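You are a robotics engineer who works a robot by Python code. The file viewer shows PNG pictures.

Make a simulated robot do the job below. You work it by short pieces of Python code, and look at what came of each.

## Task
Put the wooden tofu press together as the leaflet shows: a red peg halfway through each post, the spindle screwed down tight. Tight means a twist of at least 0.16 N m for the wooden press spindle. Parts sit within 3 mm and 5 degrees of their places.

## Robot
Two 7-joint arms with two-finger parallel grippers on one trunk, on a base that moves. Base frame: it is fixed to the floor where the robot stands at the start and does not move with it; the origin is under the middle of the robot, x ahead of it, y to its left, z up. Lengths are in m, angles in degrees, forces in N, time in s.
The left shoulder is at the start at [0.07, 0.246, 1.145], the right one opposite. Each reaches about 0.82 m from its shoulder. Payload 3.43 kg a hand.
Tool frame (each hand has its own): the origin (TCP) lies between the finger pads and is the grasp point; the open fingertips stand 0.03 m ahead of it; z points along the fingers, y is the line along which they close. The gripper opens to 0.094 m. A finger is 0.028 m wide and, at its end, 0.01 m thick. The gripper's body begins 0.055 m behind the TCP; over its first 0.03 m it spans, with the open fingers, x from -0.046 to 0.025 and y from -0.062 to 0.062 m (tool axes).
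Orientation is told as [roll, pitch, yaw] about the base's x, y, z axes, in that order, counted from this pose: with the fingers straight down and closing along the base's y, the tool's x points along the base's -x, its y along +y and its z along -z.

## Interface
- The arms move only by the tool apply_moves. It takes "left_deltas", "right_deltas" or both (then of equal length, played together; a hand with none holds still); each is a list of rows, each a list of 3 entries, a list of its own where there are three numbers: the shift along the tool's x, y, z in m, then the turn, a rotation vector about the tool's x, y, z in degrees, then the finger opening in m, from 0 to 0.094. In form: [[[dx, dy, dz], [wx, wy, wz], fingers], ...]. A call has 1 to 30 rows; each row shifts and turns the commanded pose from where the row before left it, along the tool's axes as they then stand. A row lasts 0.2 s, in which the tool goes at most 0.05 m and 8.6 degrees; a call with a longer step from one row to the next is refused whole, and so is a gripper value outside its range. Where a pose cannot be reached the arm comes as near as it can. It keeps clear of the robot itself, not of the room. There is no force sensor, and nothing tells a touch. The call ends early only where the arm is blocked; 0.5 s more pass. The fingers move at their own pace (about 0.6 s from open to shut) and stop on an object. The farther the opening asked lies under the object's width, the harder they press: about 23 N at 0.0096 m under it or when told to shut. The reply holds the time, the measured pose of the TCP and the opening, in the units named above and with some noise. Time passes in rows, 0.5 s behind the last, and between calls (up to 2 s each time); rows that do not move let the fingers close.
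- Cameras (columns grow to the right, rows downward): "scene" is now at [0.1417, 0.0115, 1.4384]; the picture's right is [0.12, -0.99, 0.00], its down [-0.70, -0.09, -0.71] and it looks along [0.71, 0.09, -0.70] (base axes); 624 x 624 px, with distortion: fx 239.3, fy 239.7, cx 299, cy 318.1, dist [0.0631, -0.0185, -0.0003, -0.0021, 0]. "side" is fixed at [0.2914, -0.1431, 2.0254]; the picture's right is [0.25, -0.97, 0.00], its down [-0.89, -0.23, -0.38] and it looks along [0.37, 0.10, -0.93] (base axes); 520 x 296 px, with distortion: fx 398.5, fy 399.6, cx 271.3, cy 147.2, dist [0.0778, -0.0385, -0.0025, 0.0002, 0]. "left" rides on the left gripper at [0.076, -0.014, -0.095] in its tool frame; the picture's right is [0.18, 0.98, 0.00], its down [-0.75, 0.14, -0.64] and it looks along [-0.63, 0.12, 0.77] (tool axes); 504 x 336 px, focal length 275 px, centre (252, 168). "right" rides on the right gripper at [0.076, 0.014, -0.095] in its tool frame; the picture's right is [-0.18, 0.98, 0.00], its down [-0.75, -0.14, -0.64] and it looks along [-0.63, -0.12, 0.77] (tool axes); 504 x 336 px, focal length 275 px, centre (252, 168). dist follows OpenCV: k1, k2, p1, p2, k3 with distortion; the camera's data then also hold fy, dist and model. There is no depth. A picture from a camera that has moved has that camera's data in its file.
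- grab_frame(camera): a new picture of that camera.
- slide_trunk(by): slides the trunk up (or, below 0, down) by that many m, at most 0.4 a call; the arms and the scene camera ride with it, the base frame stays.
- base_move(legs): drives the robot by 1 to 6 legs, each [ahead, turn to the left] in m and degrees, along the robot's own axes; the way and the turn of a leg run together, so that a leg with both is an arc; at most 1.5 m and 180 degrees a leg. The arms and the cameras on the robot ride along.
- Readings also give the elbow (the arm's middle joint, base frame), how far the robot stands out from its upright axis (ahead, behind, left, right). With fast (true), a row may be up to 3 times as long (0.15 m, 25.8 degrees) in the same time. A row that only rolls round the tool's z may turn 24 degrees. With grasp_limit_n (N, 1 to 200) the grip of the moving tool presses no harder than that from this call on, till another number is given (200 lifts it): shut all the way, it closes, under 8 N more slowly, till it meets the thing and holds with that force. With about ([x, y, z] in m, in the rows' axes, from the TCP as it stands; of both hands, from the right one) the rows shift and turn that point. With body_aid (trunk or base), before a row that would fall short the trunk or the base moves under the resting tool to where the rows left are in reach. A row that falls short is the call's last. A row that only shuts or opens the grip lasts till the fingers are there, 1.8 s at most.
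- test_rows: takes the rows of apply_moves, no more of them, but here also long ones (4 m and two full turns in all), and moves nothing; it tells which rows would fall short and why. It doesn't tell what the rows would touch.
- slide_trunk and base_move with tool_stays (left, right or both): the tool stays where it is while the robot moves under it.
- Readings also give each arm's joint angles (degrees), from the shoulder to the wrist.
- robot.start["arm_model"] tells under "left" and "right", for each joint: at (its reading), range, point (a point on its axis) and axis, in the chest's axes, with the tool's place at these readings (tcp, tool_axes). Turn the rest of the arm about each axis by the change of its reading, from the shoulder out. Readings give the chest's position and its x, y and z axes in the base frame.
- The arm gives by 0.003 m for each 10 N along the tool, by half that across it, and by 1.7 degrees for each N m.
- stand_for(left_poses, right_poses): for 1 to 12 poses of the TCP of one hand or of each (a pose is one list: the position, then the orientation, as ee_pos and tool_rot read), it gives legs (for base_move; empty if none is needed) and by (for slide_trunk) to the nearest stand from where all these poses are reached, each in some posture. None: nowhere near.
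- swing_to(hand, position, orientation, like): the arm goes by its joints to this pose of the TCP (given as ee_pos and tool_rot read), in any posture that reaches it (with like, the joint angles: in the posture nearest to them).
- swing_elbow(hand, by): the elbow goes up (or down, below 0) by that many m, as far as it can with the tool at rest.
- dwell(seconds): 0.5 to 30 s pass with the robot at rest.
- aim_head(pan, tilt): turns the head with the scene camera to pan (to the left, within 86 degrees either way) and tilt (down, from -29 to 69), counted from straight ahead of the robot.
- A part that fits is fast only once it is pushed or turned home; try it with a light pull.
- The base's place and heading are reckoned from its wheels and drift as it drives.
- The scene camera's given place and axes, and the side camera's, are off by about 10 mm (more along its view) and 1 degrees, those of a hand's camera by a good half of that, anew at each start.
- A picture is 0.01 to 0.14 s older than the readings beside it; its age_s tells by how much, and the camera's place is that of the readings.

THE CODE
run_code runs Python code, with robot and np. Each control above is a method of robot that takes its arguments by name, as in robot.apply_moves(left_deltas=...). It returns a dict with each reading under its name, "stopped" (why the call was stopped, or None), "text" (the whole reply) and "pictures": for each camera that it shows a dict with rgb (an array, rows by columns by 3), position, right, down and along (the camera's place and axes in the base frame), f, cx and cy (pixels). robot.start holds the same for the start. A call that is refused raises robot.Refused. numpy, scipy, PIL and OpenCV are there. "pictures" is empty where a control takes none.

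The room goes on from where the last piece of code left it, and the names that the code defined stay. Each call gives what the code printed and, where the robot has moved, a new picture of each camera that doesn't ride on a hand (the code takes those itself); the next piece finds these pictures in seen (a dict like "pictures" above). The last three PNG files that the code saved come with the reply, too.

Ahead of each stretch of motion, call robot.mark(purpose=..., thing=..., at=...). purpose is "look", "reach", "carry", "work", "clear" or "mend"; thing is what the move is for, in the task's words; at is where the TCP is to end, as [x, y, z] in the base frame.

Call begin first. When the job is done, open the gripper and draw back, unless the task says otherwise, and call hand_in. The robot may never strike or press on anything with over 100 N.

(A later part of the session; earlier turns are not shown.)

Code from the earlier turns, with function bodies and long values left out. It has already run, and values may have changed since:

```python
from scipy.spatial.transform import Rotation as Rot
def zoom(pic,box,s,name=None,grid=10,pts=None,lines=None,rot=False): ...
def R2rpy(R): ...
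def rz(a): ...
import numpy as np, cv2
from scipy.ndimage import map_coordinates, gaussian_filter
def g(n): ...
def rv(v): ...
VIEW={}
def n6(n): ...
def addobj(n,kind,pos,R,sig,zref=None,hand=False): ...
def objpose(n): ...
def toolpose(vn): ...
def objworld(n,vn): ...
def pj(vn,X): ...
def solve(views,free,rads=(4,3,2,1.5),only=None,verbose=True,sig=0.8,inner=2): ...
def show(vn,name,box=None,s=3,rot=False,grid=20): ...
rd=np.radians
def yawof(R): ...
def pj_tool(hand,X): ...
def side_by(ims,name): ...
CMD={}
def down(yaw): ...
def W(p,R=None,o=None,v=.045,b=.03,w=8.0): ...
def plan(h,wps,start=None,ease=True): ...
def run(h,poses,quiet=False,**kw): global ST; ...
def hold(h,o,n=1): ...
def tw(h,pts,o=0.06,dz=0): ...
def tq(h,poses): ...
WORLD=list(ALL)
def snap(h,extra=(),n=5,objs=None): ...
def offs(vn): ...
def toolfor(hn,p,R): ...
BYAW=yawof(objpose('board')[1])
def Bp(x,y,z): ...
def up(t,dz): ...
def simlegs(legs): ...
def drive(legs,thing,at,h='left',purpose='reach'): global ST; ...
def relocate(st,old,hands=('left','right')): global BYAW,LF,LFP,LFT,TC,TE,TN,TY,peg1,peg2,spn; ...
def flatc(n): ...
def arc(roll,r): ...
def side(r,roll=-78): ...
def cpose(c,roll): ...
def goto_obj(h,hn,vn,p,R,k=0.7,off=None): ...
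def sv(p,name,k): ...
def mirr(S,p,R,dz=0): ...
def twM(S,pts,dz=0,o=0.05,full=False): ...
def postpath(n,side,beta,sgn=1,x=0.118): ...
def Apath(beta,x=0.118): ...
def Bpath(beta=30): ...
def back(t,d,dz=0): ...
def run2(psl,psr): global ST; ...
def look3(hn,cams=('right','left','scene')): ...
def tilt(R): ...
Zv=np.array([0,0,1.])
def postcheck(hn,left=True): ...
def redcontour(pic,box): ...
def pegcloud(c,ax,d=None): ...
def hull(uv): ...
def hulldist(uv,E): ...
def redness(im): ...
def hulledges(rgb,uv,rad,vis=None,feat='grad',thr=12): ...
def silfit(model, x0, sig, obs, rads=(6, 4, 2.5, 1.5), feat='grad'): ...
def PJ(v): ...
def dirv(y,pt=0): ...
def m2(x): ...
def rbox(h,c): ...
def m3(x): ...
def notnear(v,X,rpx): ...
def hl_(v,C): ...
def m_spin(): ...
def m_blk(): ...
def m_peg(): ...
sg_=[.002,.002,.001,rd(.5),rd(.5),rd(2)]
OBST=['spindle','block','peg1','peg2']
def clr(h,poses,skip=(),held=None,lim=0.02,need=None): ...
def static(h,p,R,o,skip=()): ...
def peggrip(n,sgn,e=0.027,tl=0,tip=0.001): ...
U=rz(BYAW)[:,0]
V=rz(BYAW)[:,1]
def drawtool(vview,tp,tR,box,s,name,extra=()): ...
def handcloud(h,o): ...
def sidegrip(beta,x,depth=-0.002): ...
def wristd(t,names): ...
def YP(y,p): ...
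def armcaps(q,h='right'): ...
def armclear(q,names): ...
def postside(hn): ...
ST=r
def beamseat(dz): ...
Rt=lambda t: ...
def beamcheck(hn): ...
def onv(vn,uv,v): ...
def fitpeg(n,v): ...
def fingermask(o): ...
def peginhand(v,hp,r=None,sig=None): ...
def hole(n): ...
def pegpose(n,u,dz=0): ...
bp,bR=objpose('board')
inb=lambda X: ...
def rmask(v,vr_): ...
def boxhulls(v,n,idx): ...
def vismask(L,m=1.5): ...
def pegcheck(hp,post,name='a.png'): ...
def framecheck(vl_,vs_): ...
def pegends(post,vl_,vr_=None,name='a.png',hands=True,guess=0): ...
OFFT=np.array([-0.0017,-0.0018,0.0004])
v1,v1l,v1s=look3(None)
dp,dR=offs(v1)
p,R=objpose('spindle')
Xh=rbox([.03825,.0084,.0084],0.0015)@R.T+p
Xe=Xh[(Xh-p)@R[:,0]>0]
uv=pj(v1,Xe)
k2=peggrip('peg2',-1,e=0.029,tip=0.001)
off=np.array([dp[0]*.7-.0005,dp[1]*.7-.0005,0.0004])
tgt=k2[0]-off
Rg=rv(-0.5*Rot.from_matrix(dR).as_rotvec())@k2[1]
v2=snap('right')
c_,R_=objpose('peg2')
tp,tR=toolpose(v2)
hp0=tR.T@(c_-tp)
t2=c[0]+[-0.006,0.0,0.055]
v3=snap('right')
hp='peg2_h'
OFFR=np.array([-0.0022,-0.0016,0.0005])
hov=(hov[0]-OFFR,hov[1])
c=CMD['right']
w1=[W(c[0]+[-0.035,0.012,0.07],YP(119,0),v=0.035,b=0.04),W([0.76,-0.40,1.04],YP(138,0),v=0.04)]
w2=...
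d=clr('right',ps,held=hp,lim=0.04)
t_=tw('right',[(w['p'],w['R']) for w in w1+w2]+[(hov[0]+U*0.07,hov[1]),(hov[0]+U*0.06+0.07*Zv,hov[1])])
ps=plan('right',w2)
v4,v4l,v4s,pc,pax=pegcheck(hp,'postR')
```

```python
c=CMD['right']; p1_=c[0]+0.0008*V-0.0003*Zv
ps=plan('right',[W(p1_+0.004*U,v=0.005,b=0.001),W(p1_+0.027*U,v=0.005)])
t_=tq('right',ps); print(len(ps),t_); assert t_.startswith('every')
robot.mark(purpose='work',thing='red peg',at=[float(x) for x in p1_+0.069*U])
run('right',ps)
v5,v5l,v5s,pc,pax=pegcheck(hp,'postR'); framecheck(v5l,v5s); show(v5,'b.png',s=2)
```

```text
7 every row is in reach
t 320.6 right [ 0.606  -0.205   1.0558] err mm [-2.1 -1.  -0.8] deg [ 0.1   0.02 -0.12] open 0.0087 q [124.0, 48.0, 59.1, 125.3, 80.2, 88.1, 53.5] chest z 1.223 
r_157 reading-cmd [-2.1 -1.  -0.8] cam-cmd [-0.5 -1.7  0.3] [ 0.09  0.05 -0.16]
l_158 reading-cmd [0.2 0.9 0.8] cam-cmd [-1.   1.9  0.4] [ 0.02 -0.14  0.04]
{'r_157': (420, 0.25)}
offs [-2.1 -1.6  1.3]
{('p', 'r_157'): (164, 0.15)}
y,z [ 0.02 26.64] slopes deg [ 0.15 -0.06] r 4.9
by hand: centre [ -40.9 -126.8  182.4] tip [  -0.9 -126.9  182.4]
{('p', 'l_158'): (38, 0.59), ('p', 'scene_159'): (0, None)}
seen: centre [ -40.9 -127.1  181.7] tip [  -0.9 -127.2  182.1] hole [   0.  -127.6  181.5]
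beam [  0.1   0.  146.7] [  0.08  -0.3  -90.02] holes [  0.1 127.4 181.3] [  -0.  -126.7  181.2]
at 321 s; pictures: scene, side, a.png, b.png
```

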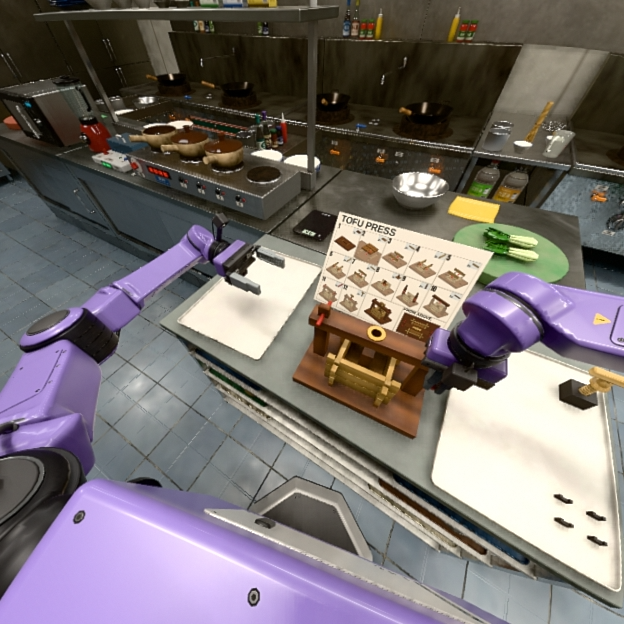

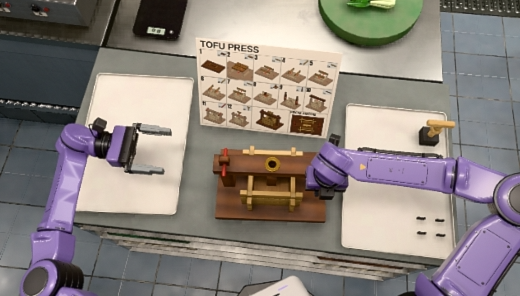

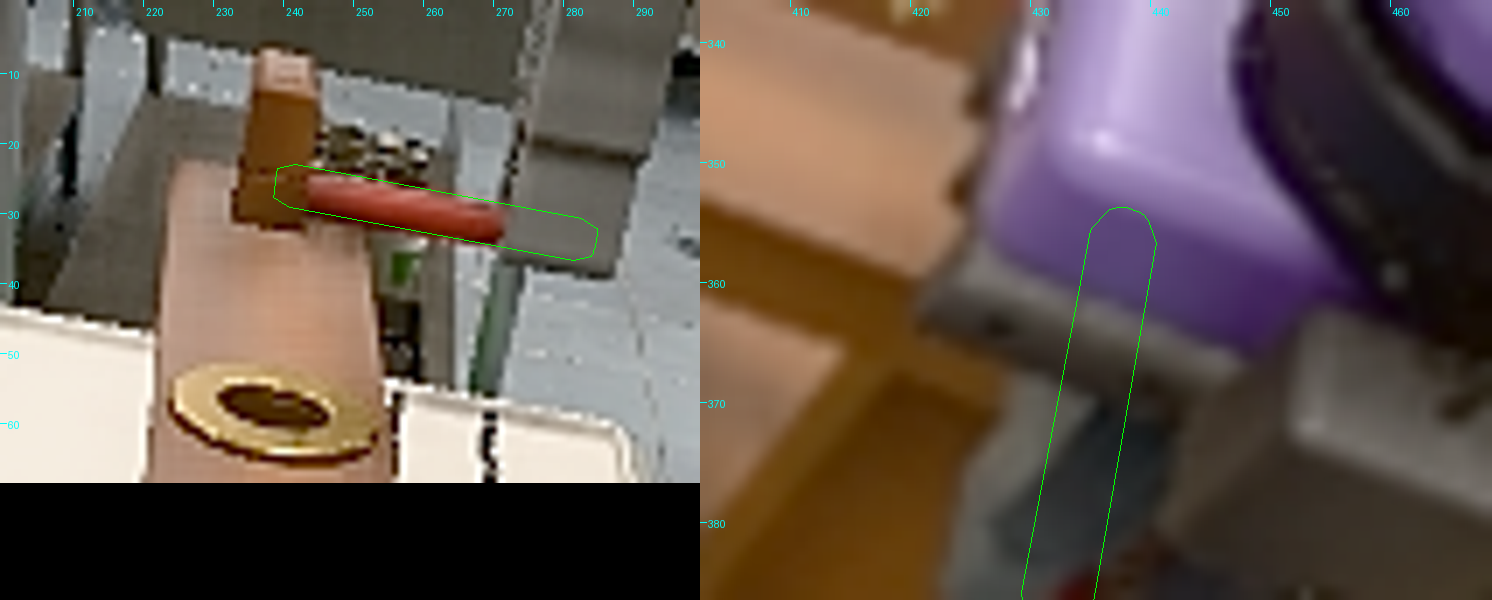

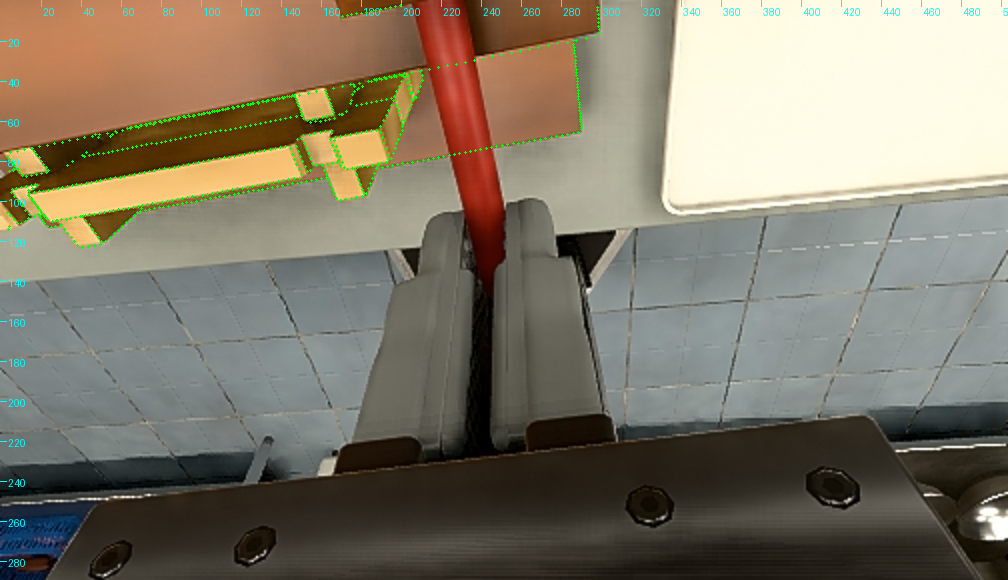

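```python
c=CMD['right']; tgt=c[0]+0.0413*U-0.0005*V-0.0002*Zv
ps=plan('right',[W(tgt,v=0.008)]); assert tq('right',ps).startswith('every')
run('right',ps)
v6,v6l,v6s=look3(None); solve([v6l,v6s],n6(v6l)+n6(v6s),rads=(2,1.5),verbose=False); solve([v6],n6(v6),rads=(7,5,3,2,1.5)); print((offs(v6)[0]*1000).round(1),'by hand',inb(objworld(hp,v6)[0]))
framecheck(v6l,v6s); pc=pegends('postR',[v6l],v6); show(v6,'b.png',s=2)
```

```text
t 322.4 right [ 0.6472 -0.1966  1.0571] err mm [-1.1 -1.7  0.7] deg [ 0.19  0.05 -0.12] open 0.0087 q [122.5, 45.6, 58.5, 116.8, 81.3, 88.2, 47.1] chest z 1.223 
r_160 reading-cmd [-1.1 -1.7  0.7] cam-cmd [-0.7 -0.8 -0.3] [ 0.16 -0.04 -0.09]
l_161 reading-cmd [0.3 0.9 0.7] cam-cmd [-1.   1.9  0.3] [ 0.02 -0.14  0.04]
{'r_160': (432, 0.33)}
[-2.1 -1.6  1.1] by hand [   0.4 -127.4  182.1]
beam [  0.1   0.3 146.7] [  0.06  -0.28 -90.01] holes [  0.  127.2 181.3] [  -0.4 -127.4  182.4]
{('p', 'l_161'): (34, 0.56)}
peg centre [   0.1 -127.4  182. ] hole [  -0.4 -127.4  182.4] slopes [ 0.2 -0.3]
at 322 s; pictures: scene, side, a.png, b.png
```

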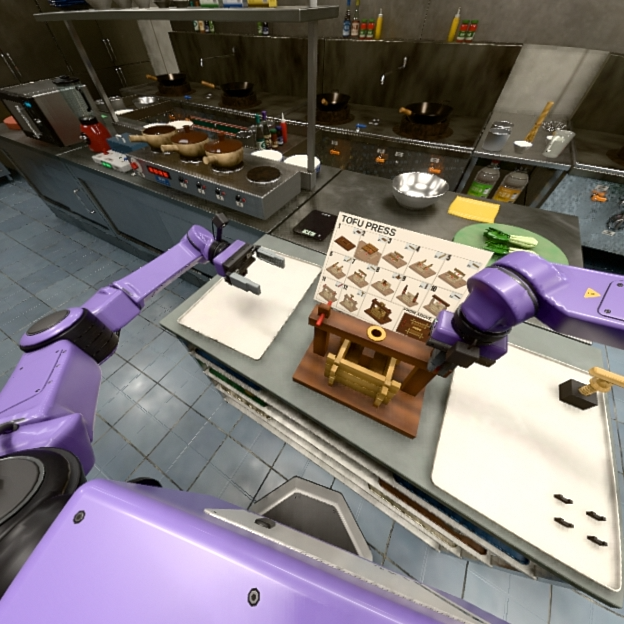

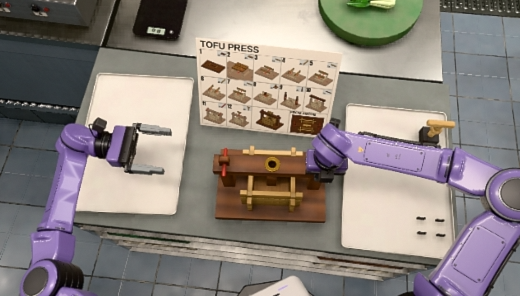

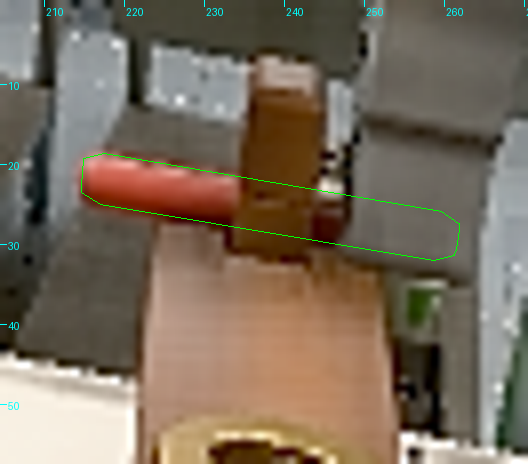

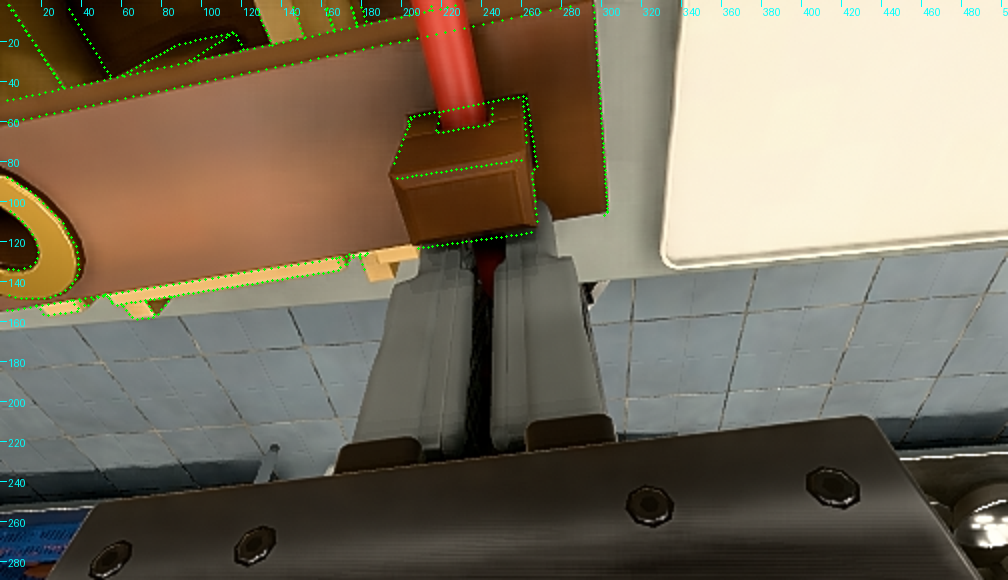

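```python
addobj('pegR','peg',pc,rz(BYAW),sg_); OBST.append('pegR')
sp0,spR=objpose('spindle'); sy=yawof(spR)+180; ks=(sp0+[0,0,0.0084-0.0135+0.03],down(sy)); pre=(ks[0]-OFFT+[0,0,0.05],ks[1]); c=CMD['right']
wps=[W(c[0]+0.035*Zv-0.010*U,c[1],o=0.03,v=0.025,b=0.012),W([0.70,-0.29,1.11],YP(212,0),o=0.04,v=0.04,b=0.04),W(pre[0]+[-0.03,0.02,0.03],YP(272,0),v=0.045,b=0.03),W(*pre,v=0.025)]
ps1=plan('right',wps); t_=tq('right',ps1); print(len(ps1),t_); assert t_.startswith('every'); d=clr('right',ps1,lim=0.04)
t_=tw('right',[(w['p'],w['R']) for w in wps]+[ks,up(ks,0.10),(np.array([0.80,-0.3,1.2]),YP(330,0)),(Bp(0,0,0.34),YP(30,0)),(Bp(0,0,0.27),YP(30,0))]); print(t_)
assert min(v[0] for v in d.values())>4
robot.mark(purpose='clear',thing='red peg',at=[float(x) for x in wps[0]['p']]); run('right',hold('right',0.03,1),quiet=True)
robot.mark(purpose='reach',thing='spindle',at=[float(x) for x in pre[0]]); run('right',ps1)
v1,v1l,v1s=look3(None); solve([v1l,v1s],n6(v1l)+n6(v1s),rads=(2,1.5),verbose=False); framecheck(v1l,v1s)
pc=pegends('postR',[v1l,v1s],None,'b.png')
VIEW[v1]['objs']=list(WORLD)+['spindle','block']; show(v1,'a.png',s=2); print(offs(v1)[0]*1000)
```

```text
15 every row is in reach
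clearance {'hand/postR': (4.9, 0), 'hand/beamP': (6.5, 0), 'hand/pegR': (8.9, 0), 'hand/spindle': (37.4, 14)}
every row is in reach
t 326.5 right [ 0.9358 -0.5142  1.0142] err mm [-1.6 -3.2  0.9] deg [ 0.31 -0.05 -0.24] open 0.0396 q [108.3, 51.6, 44.6, 45.3, 93.2, 92.2, -117.4] chest z 1.222 
r_163 reading-cmd [-1.6 -3.2  0.9] cam-cmd [-1.1 -2.6  0.6] [ 0.27 -0.1  -0.15]
l_164 reading-cmd [0.2 0.7 0.9] cam-cmd [-1.   1.7  0.4] [ 0.04 -0.15  0.04]
beam [  0.    0.2 146.7] [  0.06  -0.3  -90.02] holes [  0.1 127.6 181.4] [  -0.3 -127.3  182. ]
{('p', 'l_164'): (65, 0.63), ('p', 'scene_165'): (28, 0.38)}
peg centre [   0.4 -127.3  181.4] hole [  -0.3 -127.3  182. ] slopes [-0.1 -0.6]
[-1.3869 -2.9435  0.7573]
at 327 s; pictures: scene, side, b.png, a.png
```

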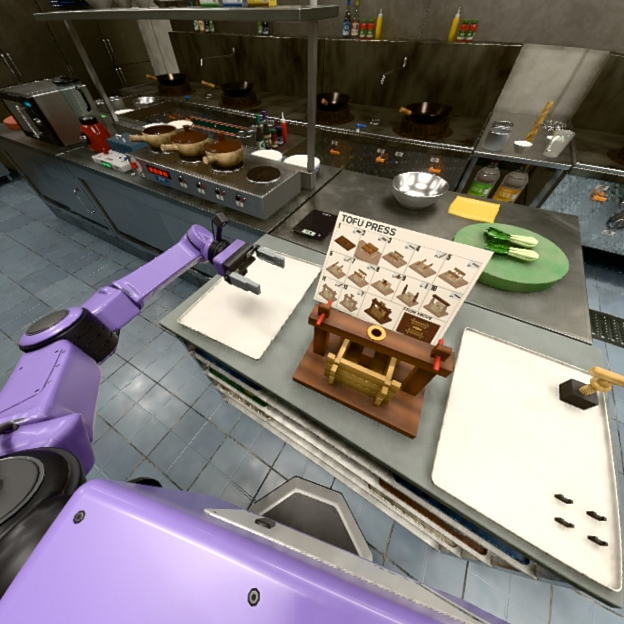

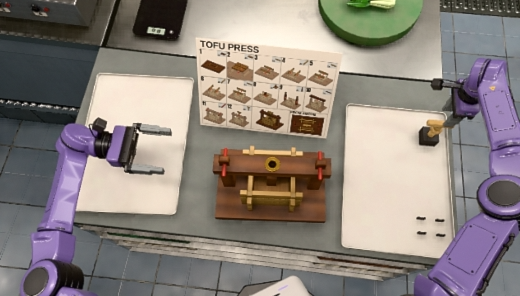

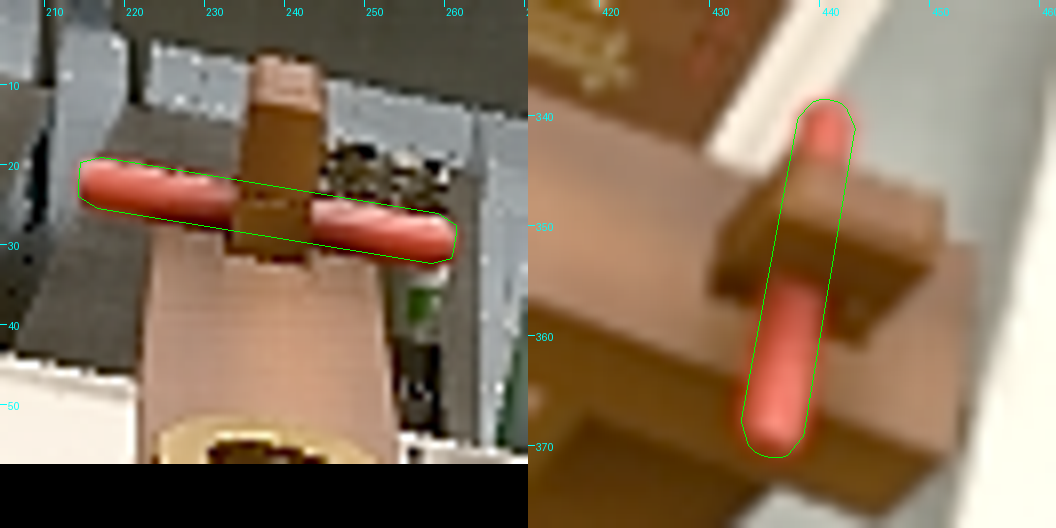

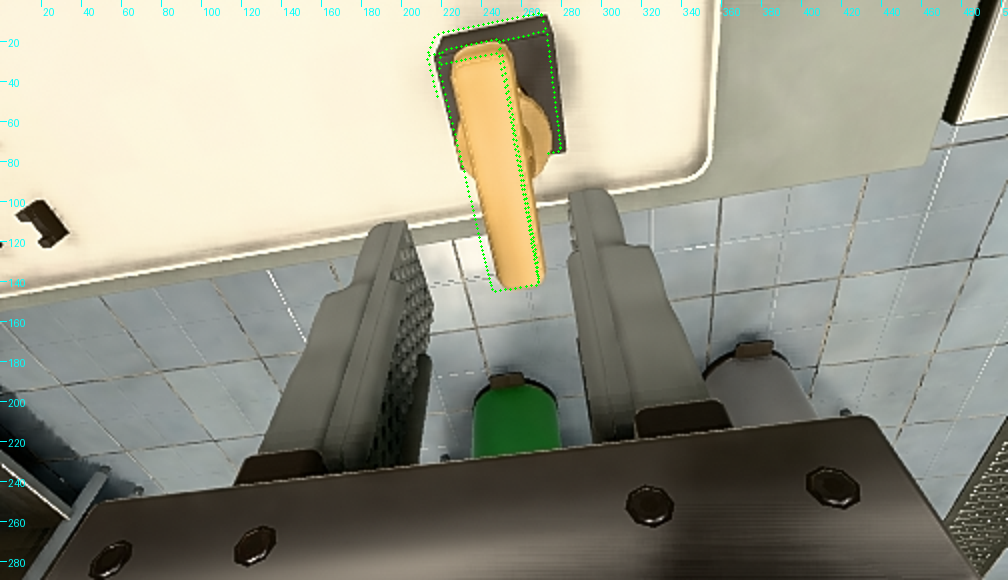

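```python
def cyl(r,z0,z1,c=0.0):
    t=np.linspace(0,2*np.pi,40,endpoint=False); ring=np.c_[np.cos(t),np.sin(t),0*t]
    return np.vstack([ring*(r-c)+[0,0,z0],ring*r+[0,0,z0+c],ring*r+[0,0,z1-c],ring*(r-c)+[0,0,z1]])
SP=dict(hl=.03825,ht=.0084,hc=.002,cr=.0175,cz0=-.0375,cz1=-.031)
def spcloud(p,R,d=None):
    d=d or SP; return {'h':rbox([d['hl'],d['ht'],d['ht']],d['hc'])@R.T+p,'c':cyl(d['cr'],d['cz0'],d['cz1'],0.001)@R.T+p}
def m4(x):
    d=dict(SP,hl=x[4],ht=x[5],cr=x[6]); M=spcloud(x[:3],rz(np.degrees(x[3])),d); M['b']=rbox([.0246,.0246,.0199],0.0005)@rz(np.degrees(x[3])-90).T+[x[0],x[1],g('ztray')+.0199]; return M
x0=np.r_[sp0+[0.0025,0.0005,0],rd(yawof(spR)),.03825,.0084,.0175]; M=m4(x0)
hm=[pj(v1,M['h'])]; cm=[pj(v1,M['c'])]
obs=[('h',v1,PJ(v1),lambda Pp,N:(hulldist(cm[0],Pp)>2)),('c',v1,PJ(v1),vismask(hm,3)),('b',v1,PJ(v1),vismask(hm+cm,3))]
x,Es=silfit(m4,x0,[.004,.004,.001,.05,.001,.0005,.002],obs,rads=(3,2,1.5,1.5)); print((x[:3]-sp0)*1000,np.degrees(x[3])-yawof(spR),x[4:]*1000)
M=m4(x); b=dict(VIEW[v1]['pic']); zoom(b,(195,0,305,160),7,'a.png',lines=hl_(v1,M['h'])+hl_(v1,M['c'])+hl_(v1,M['b'])); XS2=x.copy()
```

```text
{('h', 'r_163'): (169, 0.56), ('c', 'r_163'): (56, 0.43), ('b', 'r_163'): (148, 0.31)}
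[ 2.621  -1.0405 -0.9523] -0.5023735528749995 [39.299   8.4829 18.0616]
at 327 s; pictures: a.png
```

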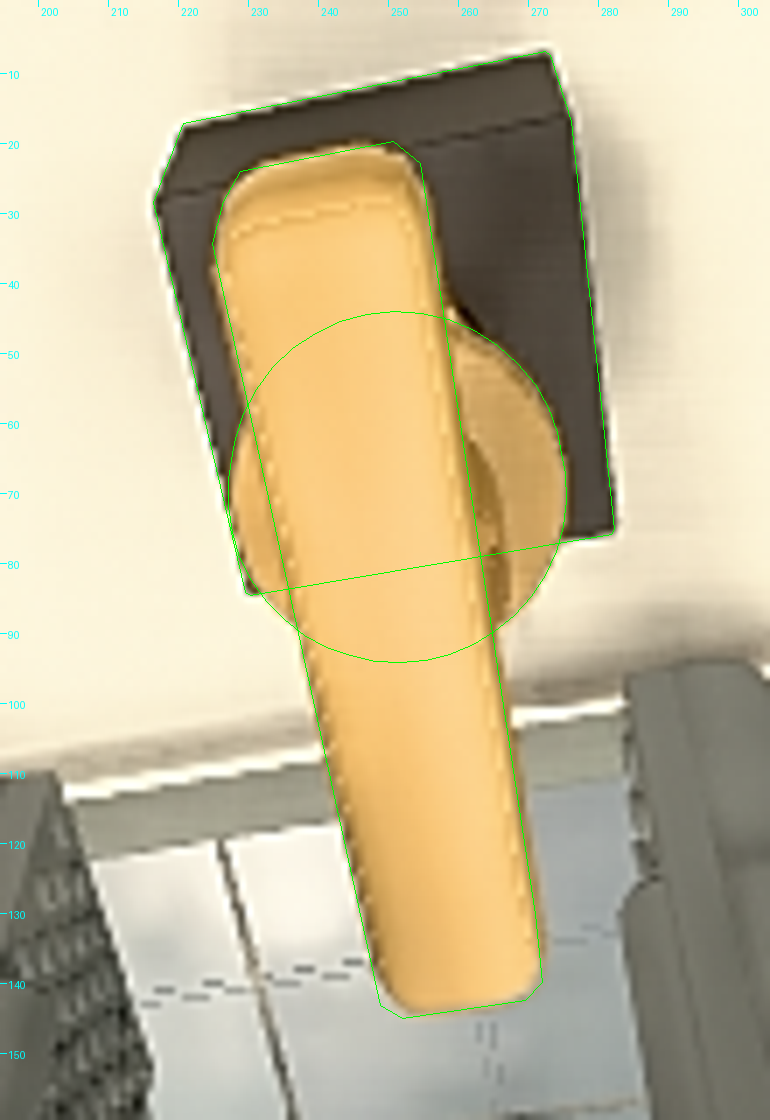

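```python
SP.update(hl=0.039,cr=0.018); dp,dR=offs(v1); sp1=XS2[:3].copy(); sy=np.degrees(XS2[3])+180
addobj('spindle','spin',sp1,rz(sy-180),sg_); addobj('block','blk',np.array([sp1[0],sp1[1],g('ztray')]),rz(sy-270),sg_)
ks=(sp1+[0,0,0.0084-0.0135+0.03],down(sy)); off=0.8*dp+0.2*OFFT; tgt=ks[0]-off; Rg=rv(-0.6*Rot.from_matrix(dR).as_rotvec())@ks[1]
ps=plan('right',[W(tgt+[0,0,0.022],Rg,o=0.032,v=0.02,b=0.01),W(tgt,v=0.011)]); assert tq('right',ps).startswith('every')
robot.mark(purpose='reach',thing='spindle',at=[float(x) for x in tgt]); run('right',ps)
def spinhand(v,x0,sig=(.002,.002,.001,.01,.01,.03),name=None,rads=(5,3,2,1.5)):
    m=lambda x:spcloud(np.array(x[:3]),rv(x[3:6])@np.diag([1.,-1,-1])); M=m(np.array(x0)); pf=lambda X:pj_tool('right',X); fm=fingermask(VIEW[v]['open'])
    hm=[pf(M['h'])]; cm=pf(M['c'])
    obs=[('h',v,pf,lambda Pp,N:fm(Pp,N)&(hulldist(cm,Pp)>2)&(Pp[:,1]<222)),('c',v,pf,lambda Pp,N:fm(Pp,N)&vismask(hm,3)(Pp,N))]
    x,Es=silfit(m,x0,sig,obs,rads=rads); print('handle in tool',(x[:3]*1000).round(1),np.degrees(x[3:]).round(2))
    if name:
        M=m(x); L=[]
        for k in M: H=hull(pf(M[k]))[0]; L+=list(zip(H,np.roll(H,-1,0)))
        zoom(VIEW[v]['pic'],(150,20,350,240),5,name,grid=20,lines=L)
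    return x
v2=snap('right'); tp,tR=toolpose(v2); x2=spinhand(v2,np.r_[tR.T@(sp1-tp),0,0,0],name='a.png'); assert abs(x2[1])<0.002 and abs(x2[0])<0.002
run('right',hold('right',0.0,2)); print(ST['right_opening'])
c=CMD['right']; t2=c[0]+[0,0,0.065]; ps=plan('right',[W(t2,v=0.013)]); assert tq('right',ps).startswith('every')
robot.mark(purpose='carry',thing='spindle',at=[float(x) for x in t2]); run('right',ps)
v3,v3l,v3s=look3(None); x3=spinhand(v3,x2,name='b.png')
side_by([zoom(VIEW[v3l]['pic'],(145,0,195,60),12),zoom(VIEW[v3s]['pic'],(554,345,624,420),10)],'c.png')
```

```text
t 328.1 right [ 0.938  -0.5117  0.9634] err mm [-1.8 -0.6  1.4] deg [-0.06  0.1  -0.13] open 0.0317 q [99.8, 49.5, 47.0, 40.9, 96.6, 86.8, -116.4] chest z 1.222 
r_166 reading-cmd [-1.8 -0.6  1.4] cam-cmd [-0.3 -2.4  0.6] [-0.05  0.1  -0.11]
{('h', 'r_166'): (205, 0.61), ('c', 'r_166'): (26, 0.42)}
handle in tool [ 0.4 -0.1 24.4] [-0.51 -0.96 -0.63]
t 328.8 right [ 0.9382 -0.5116  0.9633] err mm [-1.6 -0.5  1.3] deg [-0.06  0.1  -0.13] open 0.0172 q [99.7, 49.5, 47.0, 40.9, 96.7, 86.8, -116.4] chest z 1.222 
0.0172
t 330.5 right [ 0.9375 -0.5128  1.028 ] err mm [-2.3 -1.7  1. ] deg [-0.06  0.1  -0.13] open 0.0172 q [109.0, 50.3, 44.4, 43.2, 92.5, 94.7, -118.6] chest z 1.222 
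r_167 reading-cmd [-2.3 -1.7  1. ] cam-cmd [ 0.8 -2.2  2.1] [-0.1   0.07 -0.16]
l_168 reading-cmd [0.4 0.8 0.7] cam-cmd [-0.8  1.8  0.3] [ 0.02 -0.14  0.03]
{('h', 'r_167'): (85, 0.67), ('c', 'r_167'): (22, 0.29)}
handle in tool [ 0.1  0.2 24.8] [ 0.58 -0.68 -0.34]
at 331 s; pictures: scene, side, a.png, b.png, c.png
```

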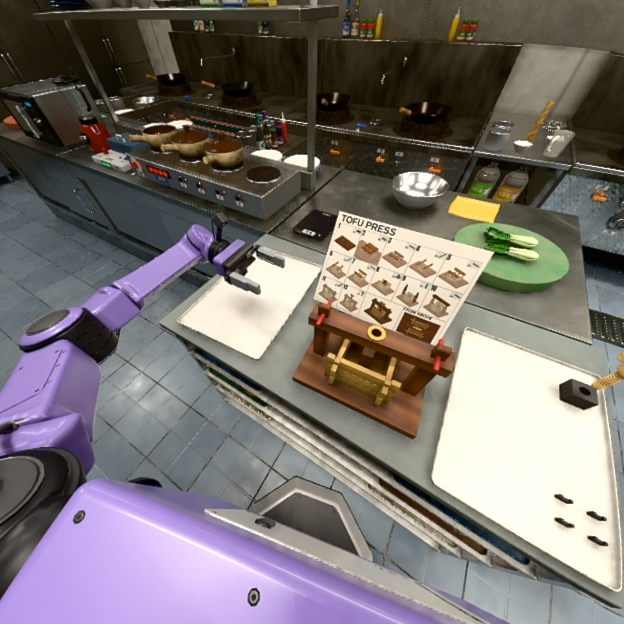

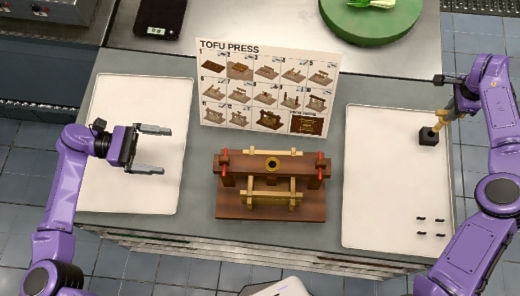

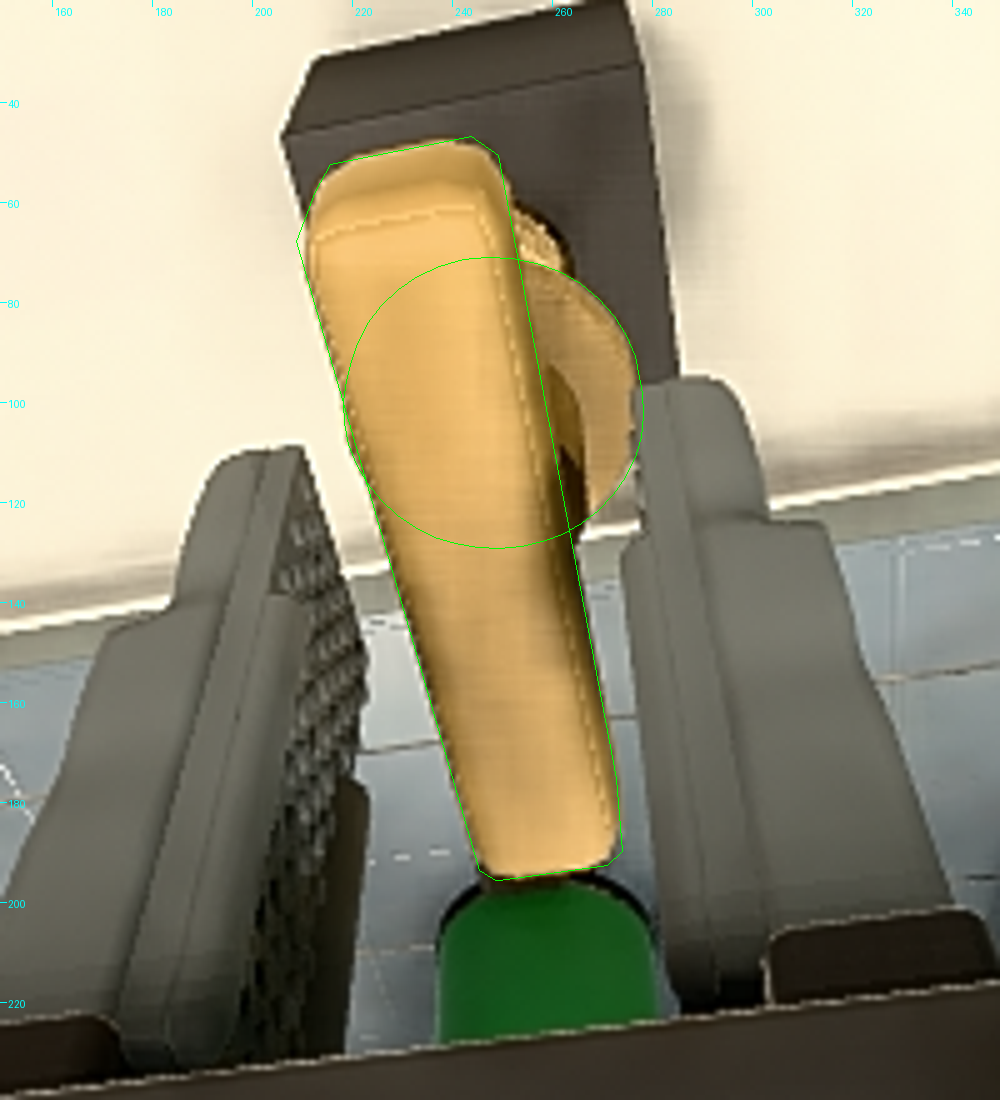

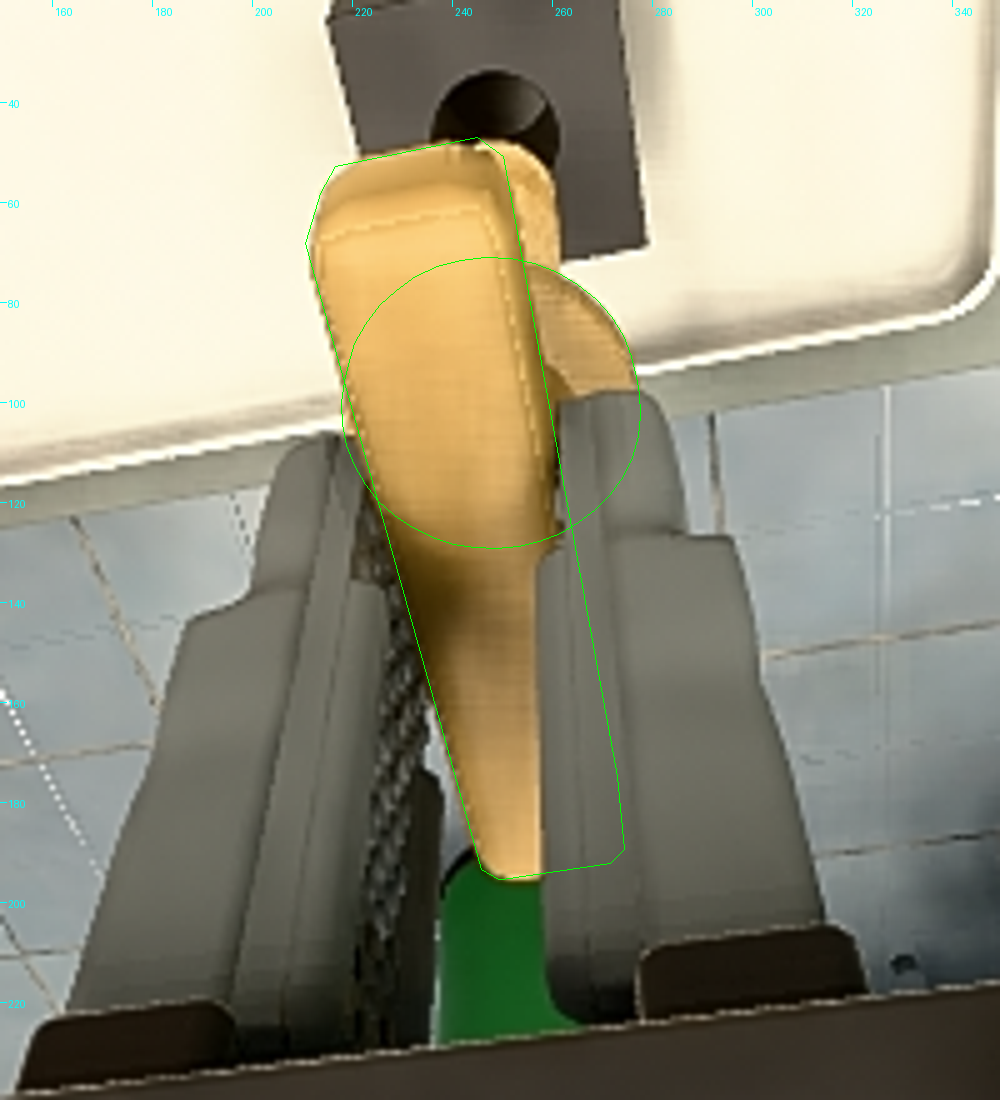

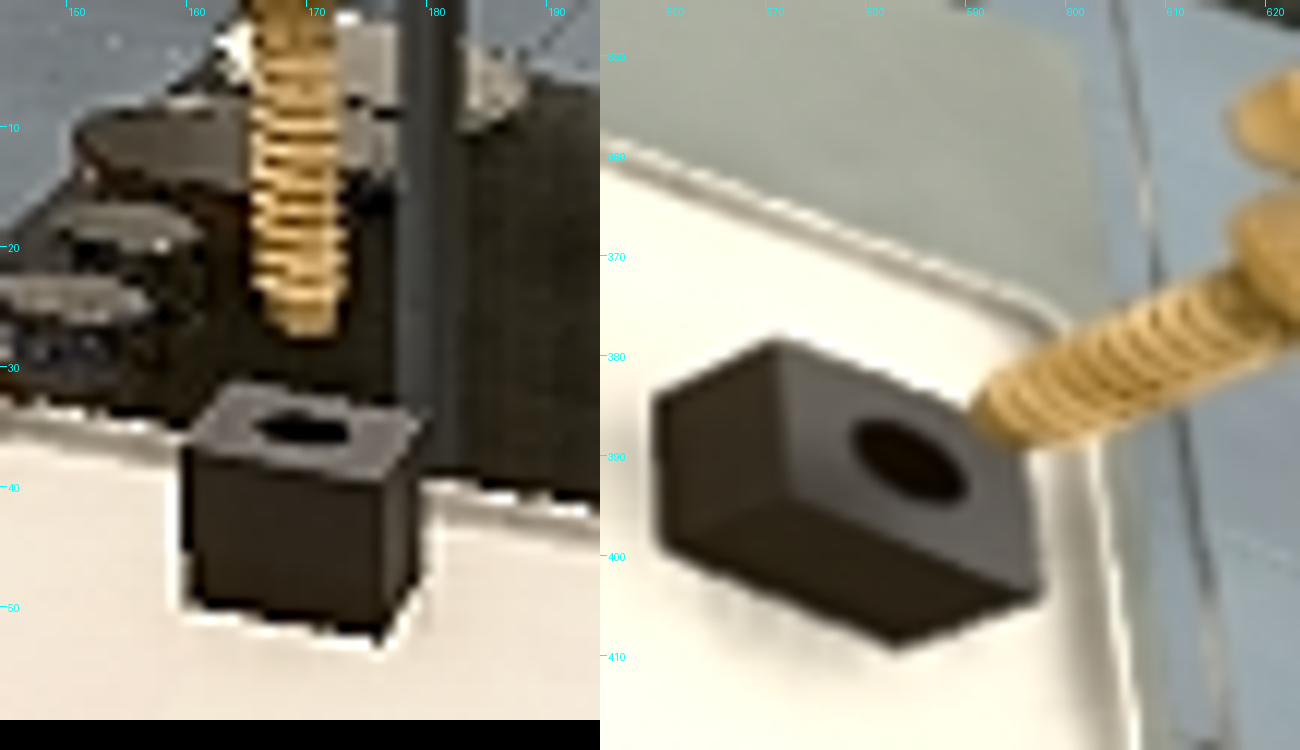

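```python
hs='spindle_h'; addobj(hs,'spin',np.array([0.0001,0.0001,0.0248]),np.diag([1.,-1,-1]),sg_,hand=True); OBST.remove('spindle')
pb,Rbm=objpose('beamP'); NUT=pb+Rbm@[0,0,g('et')+g('enh')]; print(inb(NUT))
OFFR=np.array([-0.002,-0.0016,0.0007]); Y0=396
hov=(NUT+[0,0,0.010+0.1145+0.0248]-OFFR,down(Y0)); print(hov[0]); c=CMD['right']
w1=[W(c[0]+[-0.025,0.02,0.05],YP(284,0),v=0.035,b=0.03),W([0.84,-0.39,1.17],YP(308,0),v=0.04)]
w2=[W([0.755,-0.21,1.22],YP(347,0),v=0.04,b=0.06),W(hov[0]+[0.012,-0.012,0.03],YP(Y0-4,0),v=0.035,b=0.02),W(*hov,v=0.015)]
ps=plan('right',w1+w2); t_=tq('right',ps); print(len(ps),t_); d=clr('right',ps,held=hs,lim=0.05)
base=[(w['p'],w['R']) for w in w1+w2]
for tot in (300,330,345,360,380):
    print(tot,tw('right',base+[(hov[0]-[0,0,0.02],down(Y0))]+[(hov[0]-[0,0,0.02],down(Y0-tot*k/4)) for k in (1,2,3,4)]))
```

```text
[ -0.    0.4 177.9]
[ 0.6467 -0.0641  1.1753]
20 every row is in reach
clearance {'load/block': (30.8, 0), 'load/pegR': (39.3, 13), 'load/postR': (35.2, 13), 'load/beamP': (10.4, 19)}
300 every row is in reach
330 every row is in reach
345 every row is in reach
360 every row is in reach
380 right hand would fall short: row 10 (row 10: joint 5, 7 at its end (1 is at the shoulder); short by 0.002 m and 16.0 degrees; another posture of the arm reaches the last pose;
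at 331 s; pictures: scene, side
```

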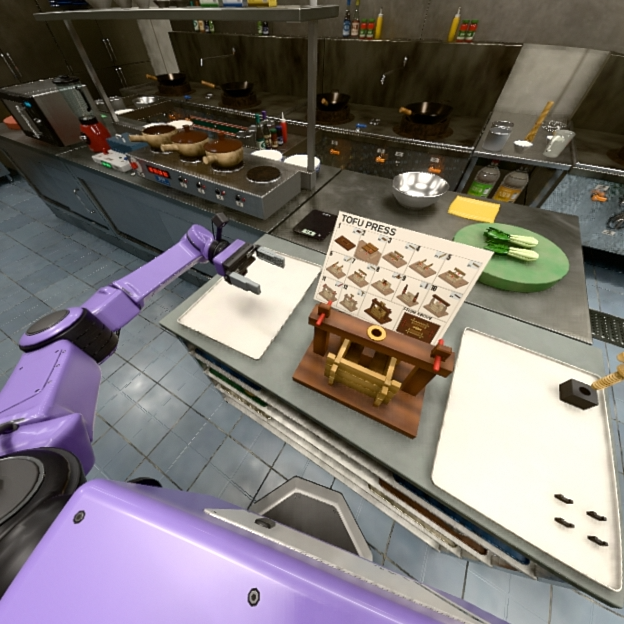

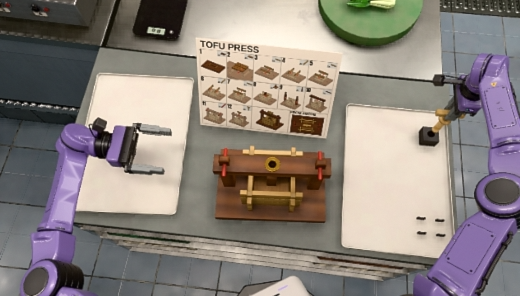

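```python
Y0=405; hov=(hov[0],down(Y0))
w2=[W([0.755,-0.21,1.22],YP(350,0),v=0.04,b=0.06),W(hov[0]+[0.012,-0.012,0.03],YP(Y0-4,0),v=0.035,b=0.02),W(*hov,v=0.015)]
assert tq('right',plan('right',w1+w2)).startswith('every')
robot.mark(purpose='carry',thing='spindle',at=[float(x) for x in hov[0]])
run('right',plan('right',w1)); assert ST['right_opening']>0.015,'spindle lost'
ps=plan('right',w2); assert tq('right',ps).startswith('every'); clr('right',ps,held=hs,lim=0.04,need=8)
run('right',ps); assert ST['right_opening']>0.015,'spindle lost'; print(ST['right_elbow'],[ (k,ST[k]) for k in ST if 'allow' in k])
v4,v4l,v4s=look3(None); solve([v4l,v4s],n6(v4l)+n6(v4s),rads=(2,1.5),verbose=False); solve([v4],n6(v4),rads=(5,3,2,1.5)); print('offs',(offs(v4)[0]*1000).round(1))
x4=spinhand(v4,x3); show(v4,'a.png',s=2)
side_by([zoom(VIEW[v4l]['pic'],(210,0,270,75),10),zoom(VIEW[v4s]['pic'],(355,270,415,345),10)],'b.png')
```

```text
t 332.5 right [ 0.8389 -0.3917  1.1709] err mm [-1.1 -1.7  0.9] deg [ 0.06 -0.08 -0.  ] open 0.0172 q [140.0, 54.7, 41.1, 80.8, 81.6, 109.2, -125.3] chest z 1.222 
clearance {'load/pegR': (39.5, 7), 'load/postR': (35.6, 8), 'load/beamP': (10.4, 14)}
t 336.4 right [ 0.6449 -0.0658  1.1759] err mm [-1.8 -1.7  0.6] deg [-0.07 -0.21 -0.3 ] open 0.0172 q [124.1, 20.5, 71.4, 88.5, 89.0, 104.3, -172.3] chest z 1.2223 
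[0.5953, -0.3961, 1.3708] [("right joints allow a turn about the tool's z of", [340.0, 0.0])]
r_170 reading-cmd [-1.8 -1.7  0.6] cam-cmd [-1.8 -0.6  0.4] [ 0.13 -0.18 -0.19]
l_171 reading-cmd [-0.1  1.   0.9] cam-cmd [-1.3  1.9  0.5] [ 0.01 -0.16  0.03]
{'r_170': (497, 0.18)}
offs [-2.8 -1.8  1.9]
{('h', 'r_170'): (76, 0.73), ('c', 'r_170'): (20, 0.22)}
handle in tool [ 1.2  0.4 20.5] [ 1.37 -3.55  0.41]
at 336 s; pictures: scene, side, a.png, b.png
```

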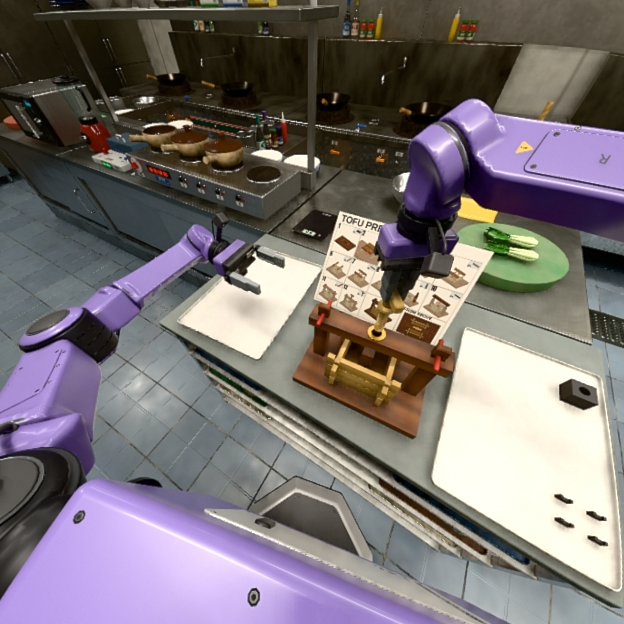

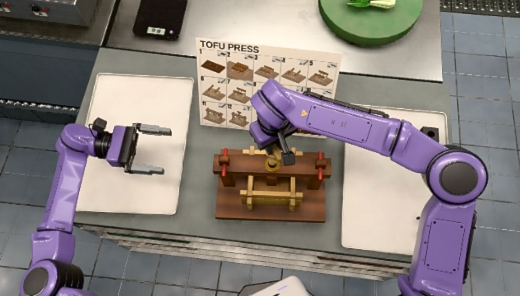

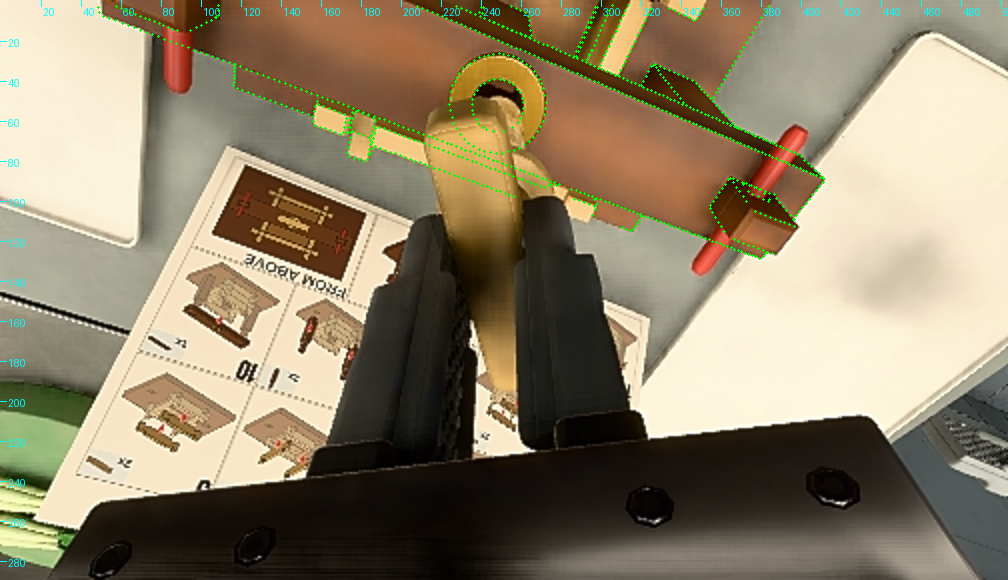

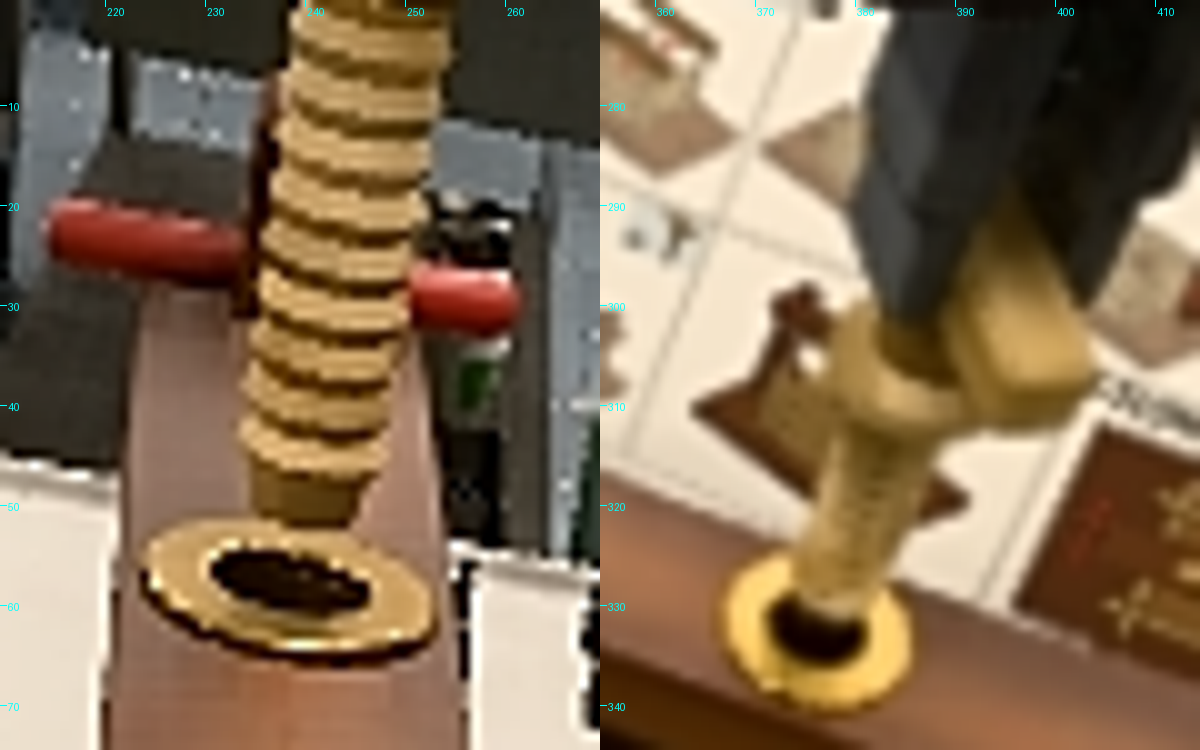

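```python
pS,RS=objworld(hs,v4); print('by hand: handle',inb(pS),'tip',inb(pS-RS[:,2]*0.1145))
solve([v4,v4l,v4s],n6('beamP'),rads=(2,1.5),only=['beamP'],verbose=False); pb,Rbm=objpose('beamP'); NUT=pb+Rbm@[0,0,g('et')+g('enh')]; print('nut',inb(NUT))
def shaft(tip,ax,r,rt=0.0072):
    e1=np.cross(ax,U); e1/=np.linalg.norm(e1); Rr=np.c_[np.cross(e1,ax),e1,ax]; return np.vstack([cyl(r,0.009,0.078),cyl(rt,0,0.001)])@Rr.T+tip
t0=pS-RS[:,2]*0.1145; m5=lambda x:{'s':shaft(t0+bR@x[:3],(Zv+U*x[3]+V*x[4]),x[5])}
colm=[pj(v4s,spcloud(pS,RS)['c'])]
x,Es=silfit(m5,[0,0,0,0,0,.0100],[.003,.003,.003,.01,.01,.001],[('s',v4l,PJ(v4l),lambda Pp,N:(Pp[:,1]>32)|(Pp[:,1]<18)),('s',v4s,PJ(v4s),vismask(colm,1.5))],rads=(2.5,2,1.5,1.5))
print('seen tip',inb(t0+bR@x[:3]),np.degrees(x[3:5]).round(2),x[5]*1000)
side_by([zoom(VIEW[v4l]['pic'],(210,0,270,75),10,lines=hl_(v4l,m5(x)['s'])),zoom(VIEW[v4s]['pic'],(355,270,415,345),10,lines=hl_(v4s,m5(x)['s']))],'b.png')
# thread profile along the near side of the shaft
tipS=t0+bR@x[:3]; zs=np.arange(0.004,0.066,0.00025); uv=pj(v4l,tipS+V*0.009+zs[:,None]*Zv); im=VIEW[v4l]['pic']['rgb'].astype(float).mean(2); pr=map_coordinates(im,[uv[:,1],uv[:,0]],order=3,mode='nearest'); ok=uv[:,1]>0.5
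ps_=np.arange(0.005,0.012,0.00002); a=[abs(np.sum((pr[ok]-pr[ok].mean())*np.hanning(ok.sum())*np.exp(2j*np.pi*zs[ok]/p))) for p in ps_]; print('pitch mm',ps_[np.argmax(a)]*1000)
```

```text
by hand: handle [ -0.9   0.4 303.5] tip [ -0.5   0.5 189. ]
nut [ -0.    0.3 177.8]
{('s', 'l_171'): (62, 0.49), ('s', 'scene_172'): (31, 0.68)}
seen tip [  0.1   0.4 188.2] [-0.18 -0.14] 9.498288481925494
pitch mm 6.040000000000003
at 336 s; pictures: b.png
```

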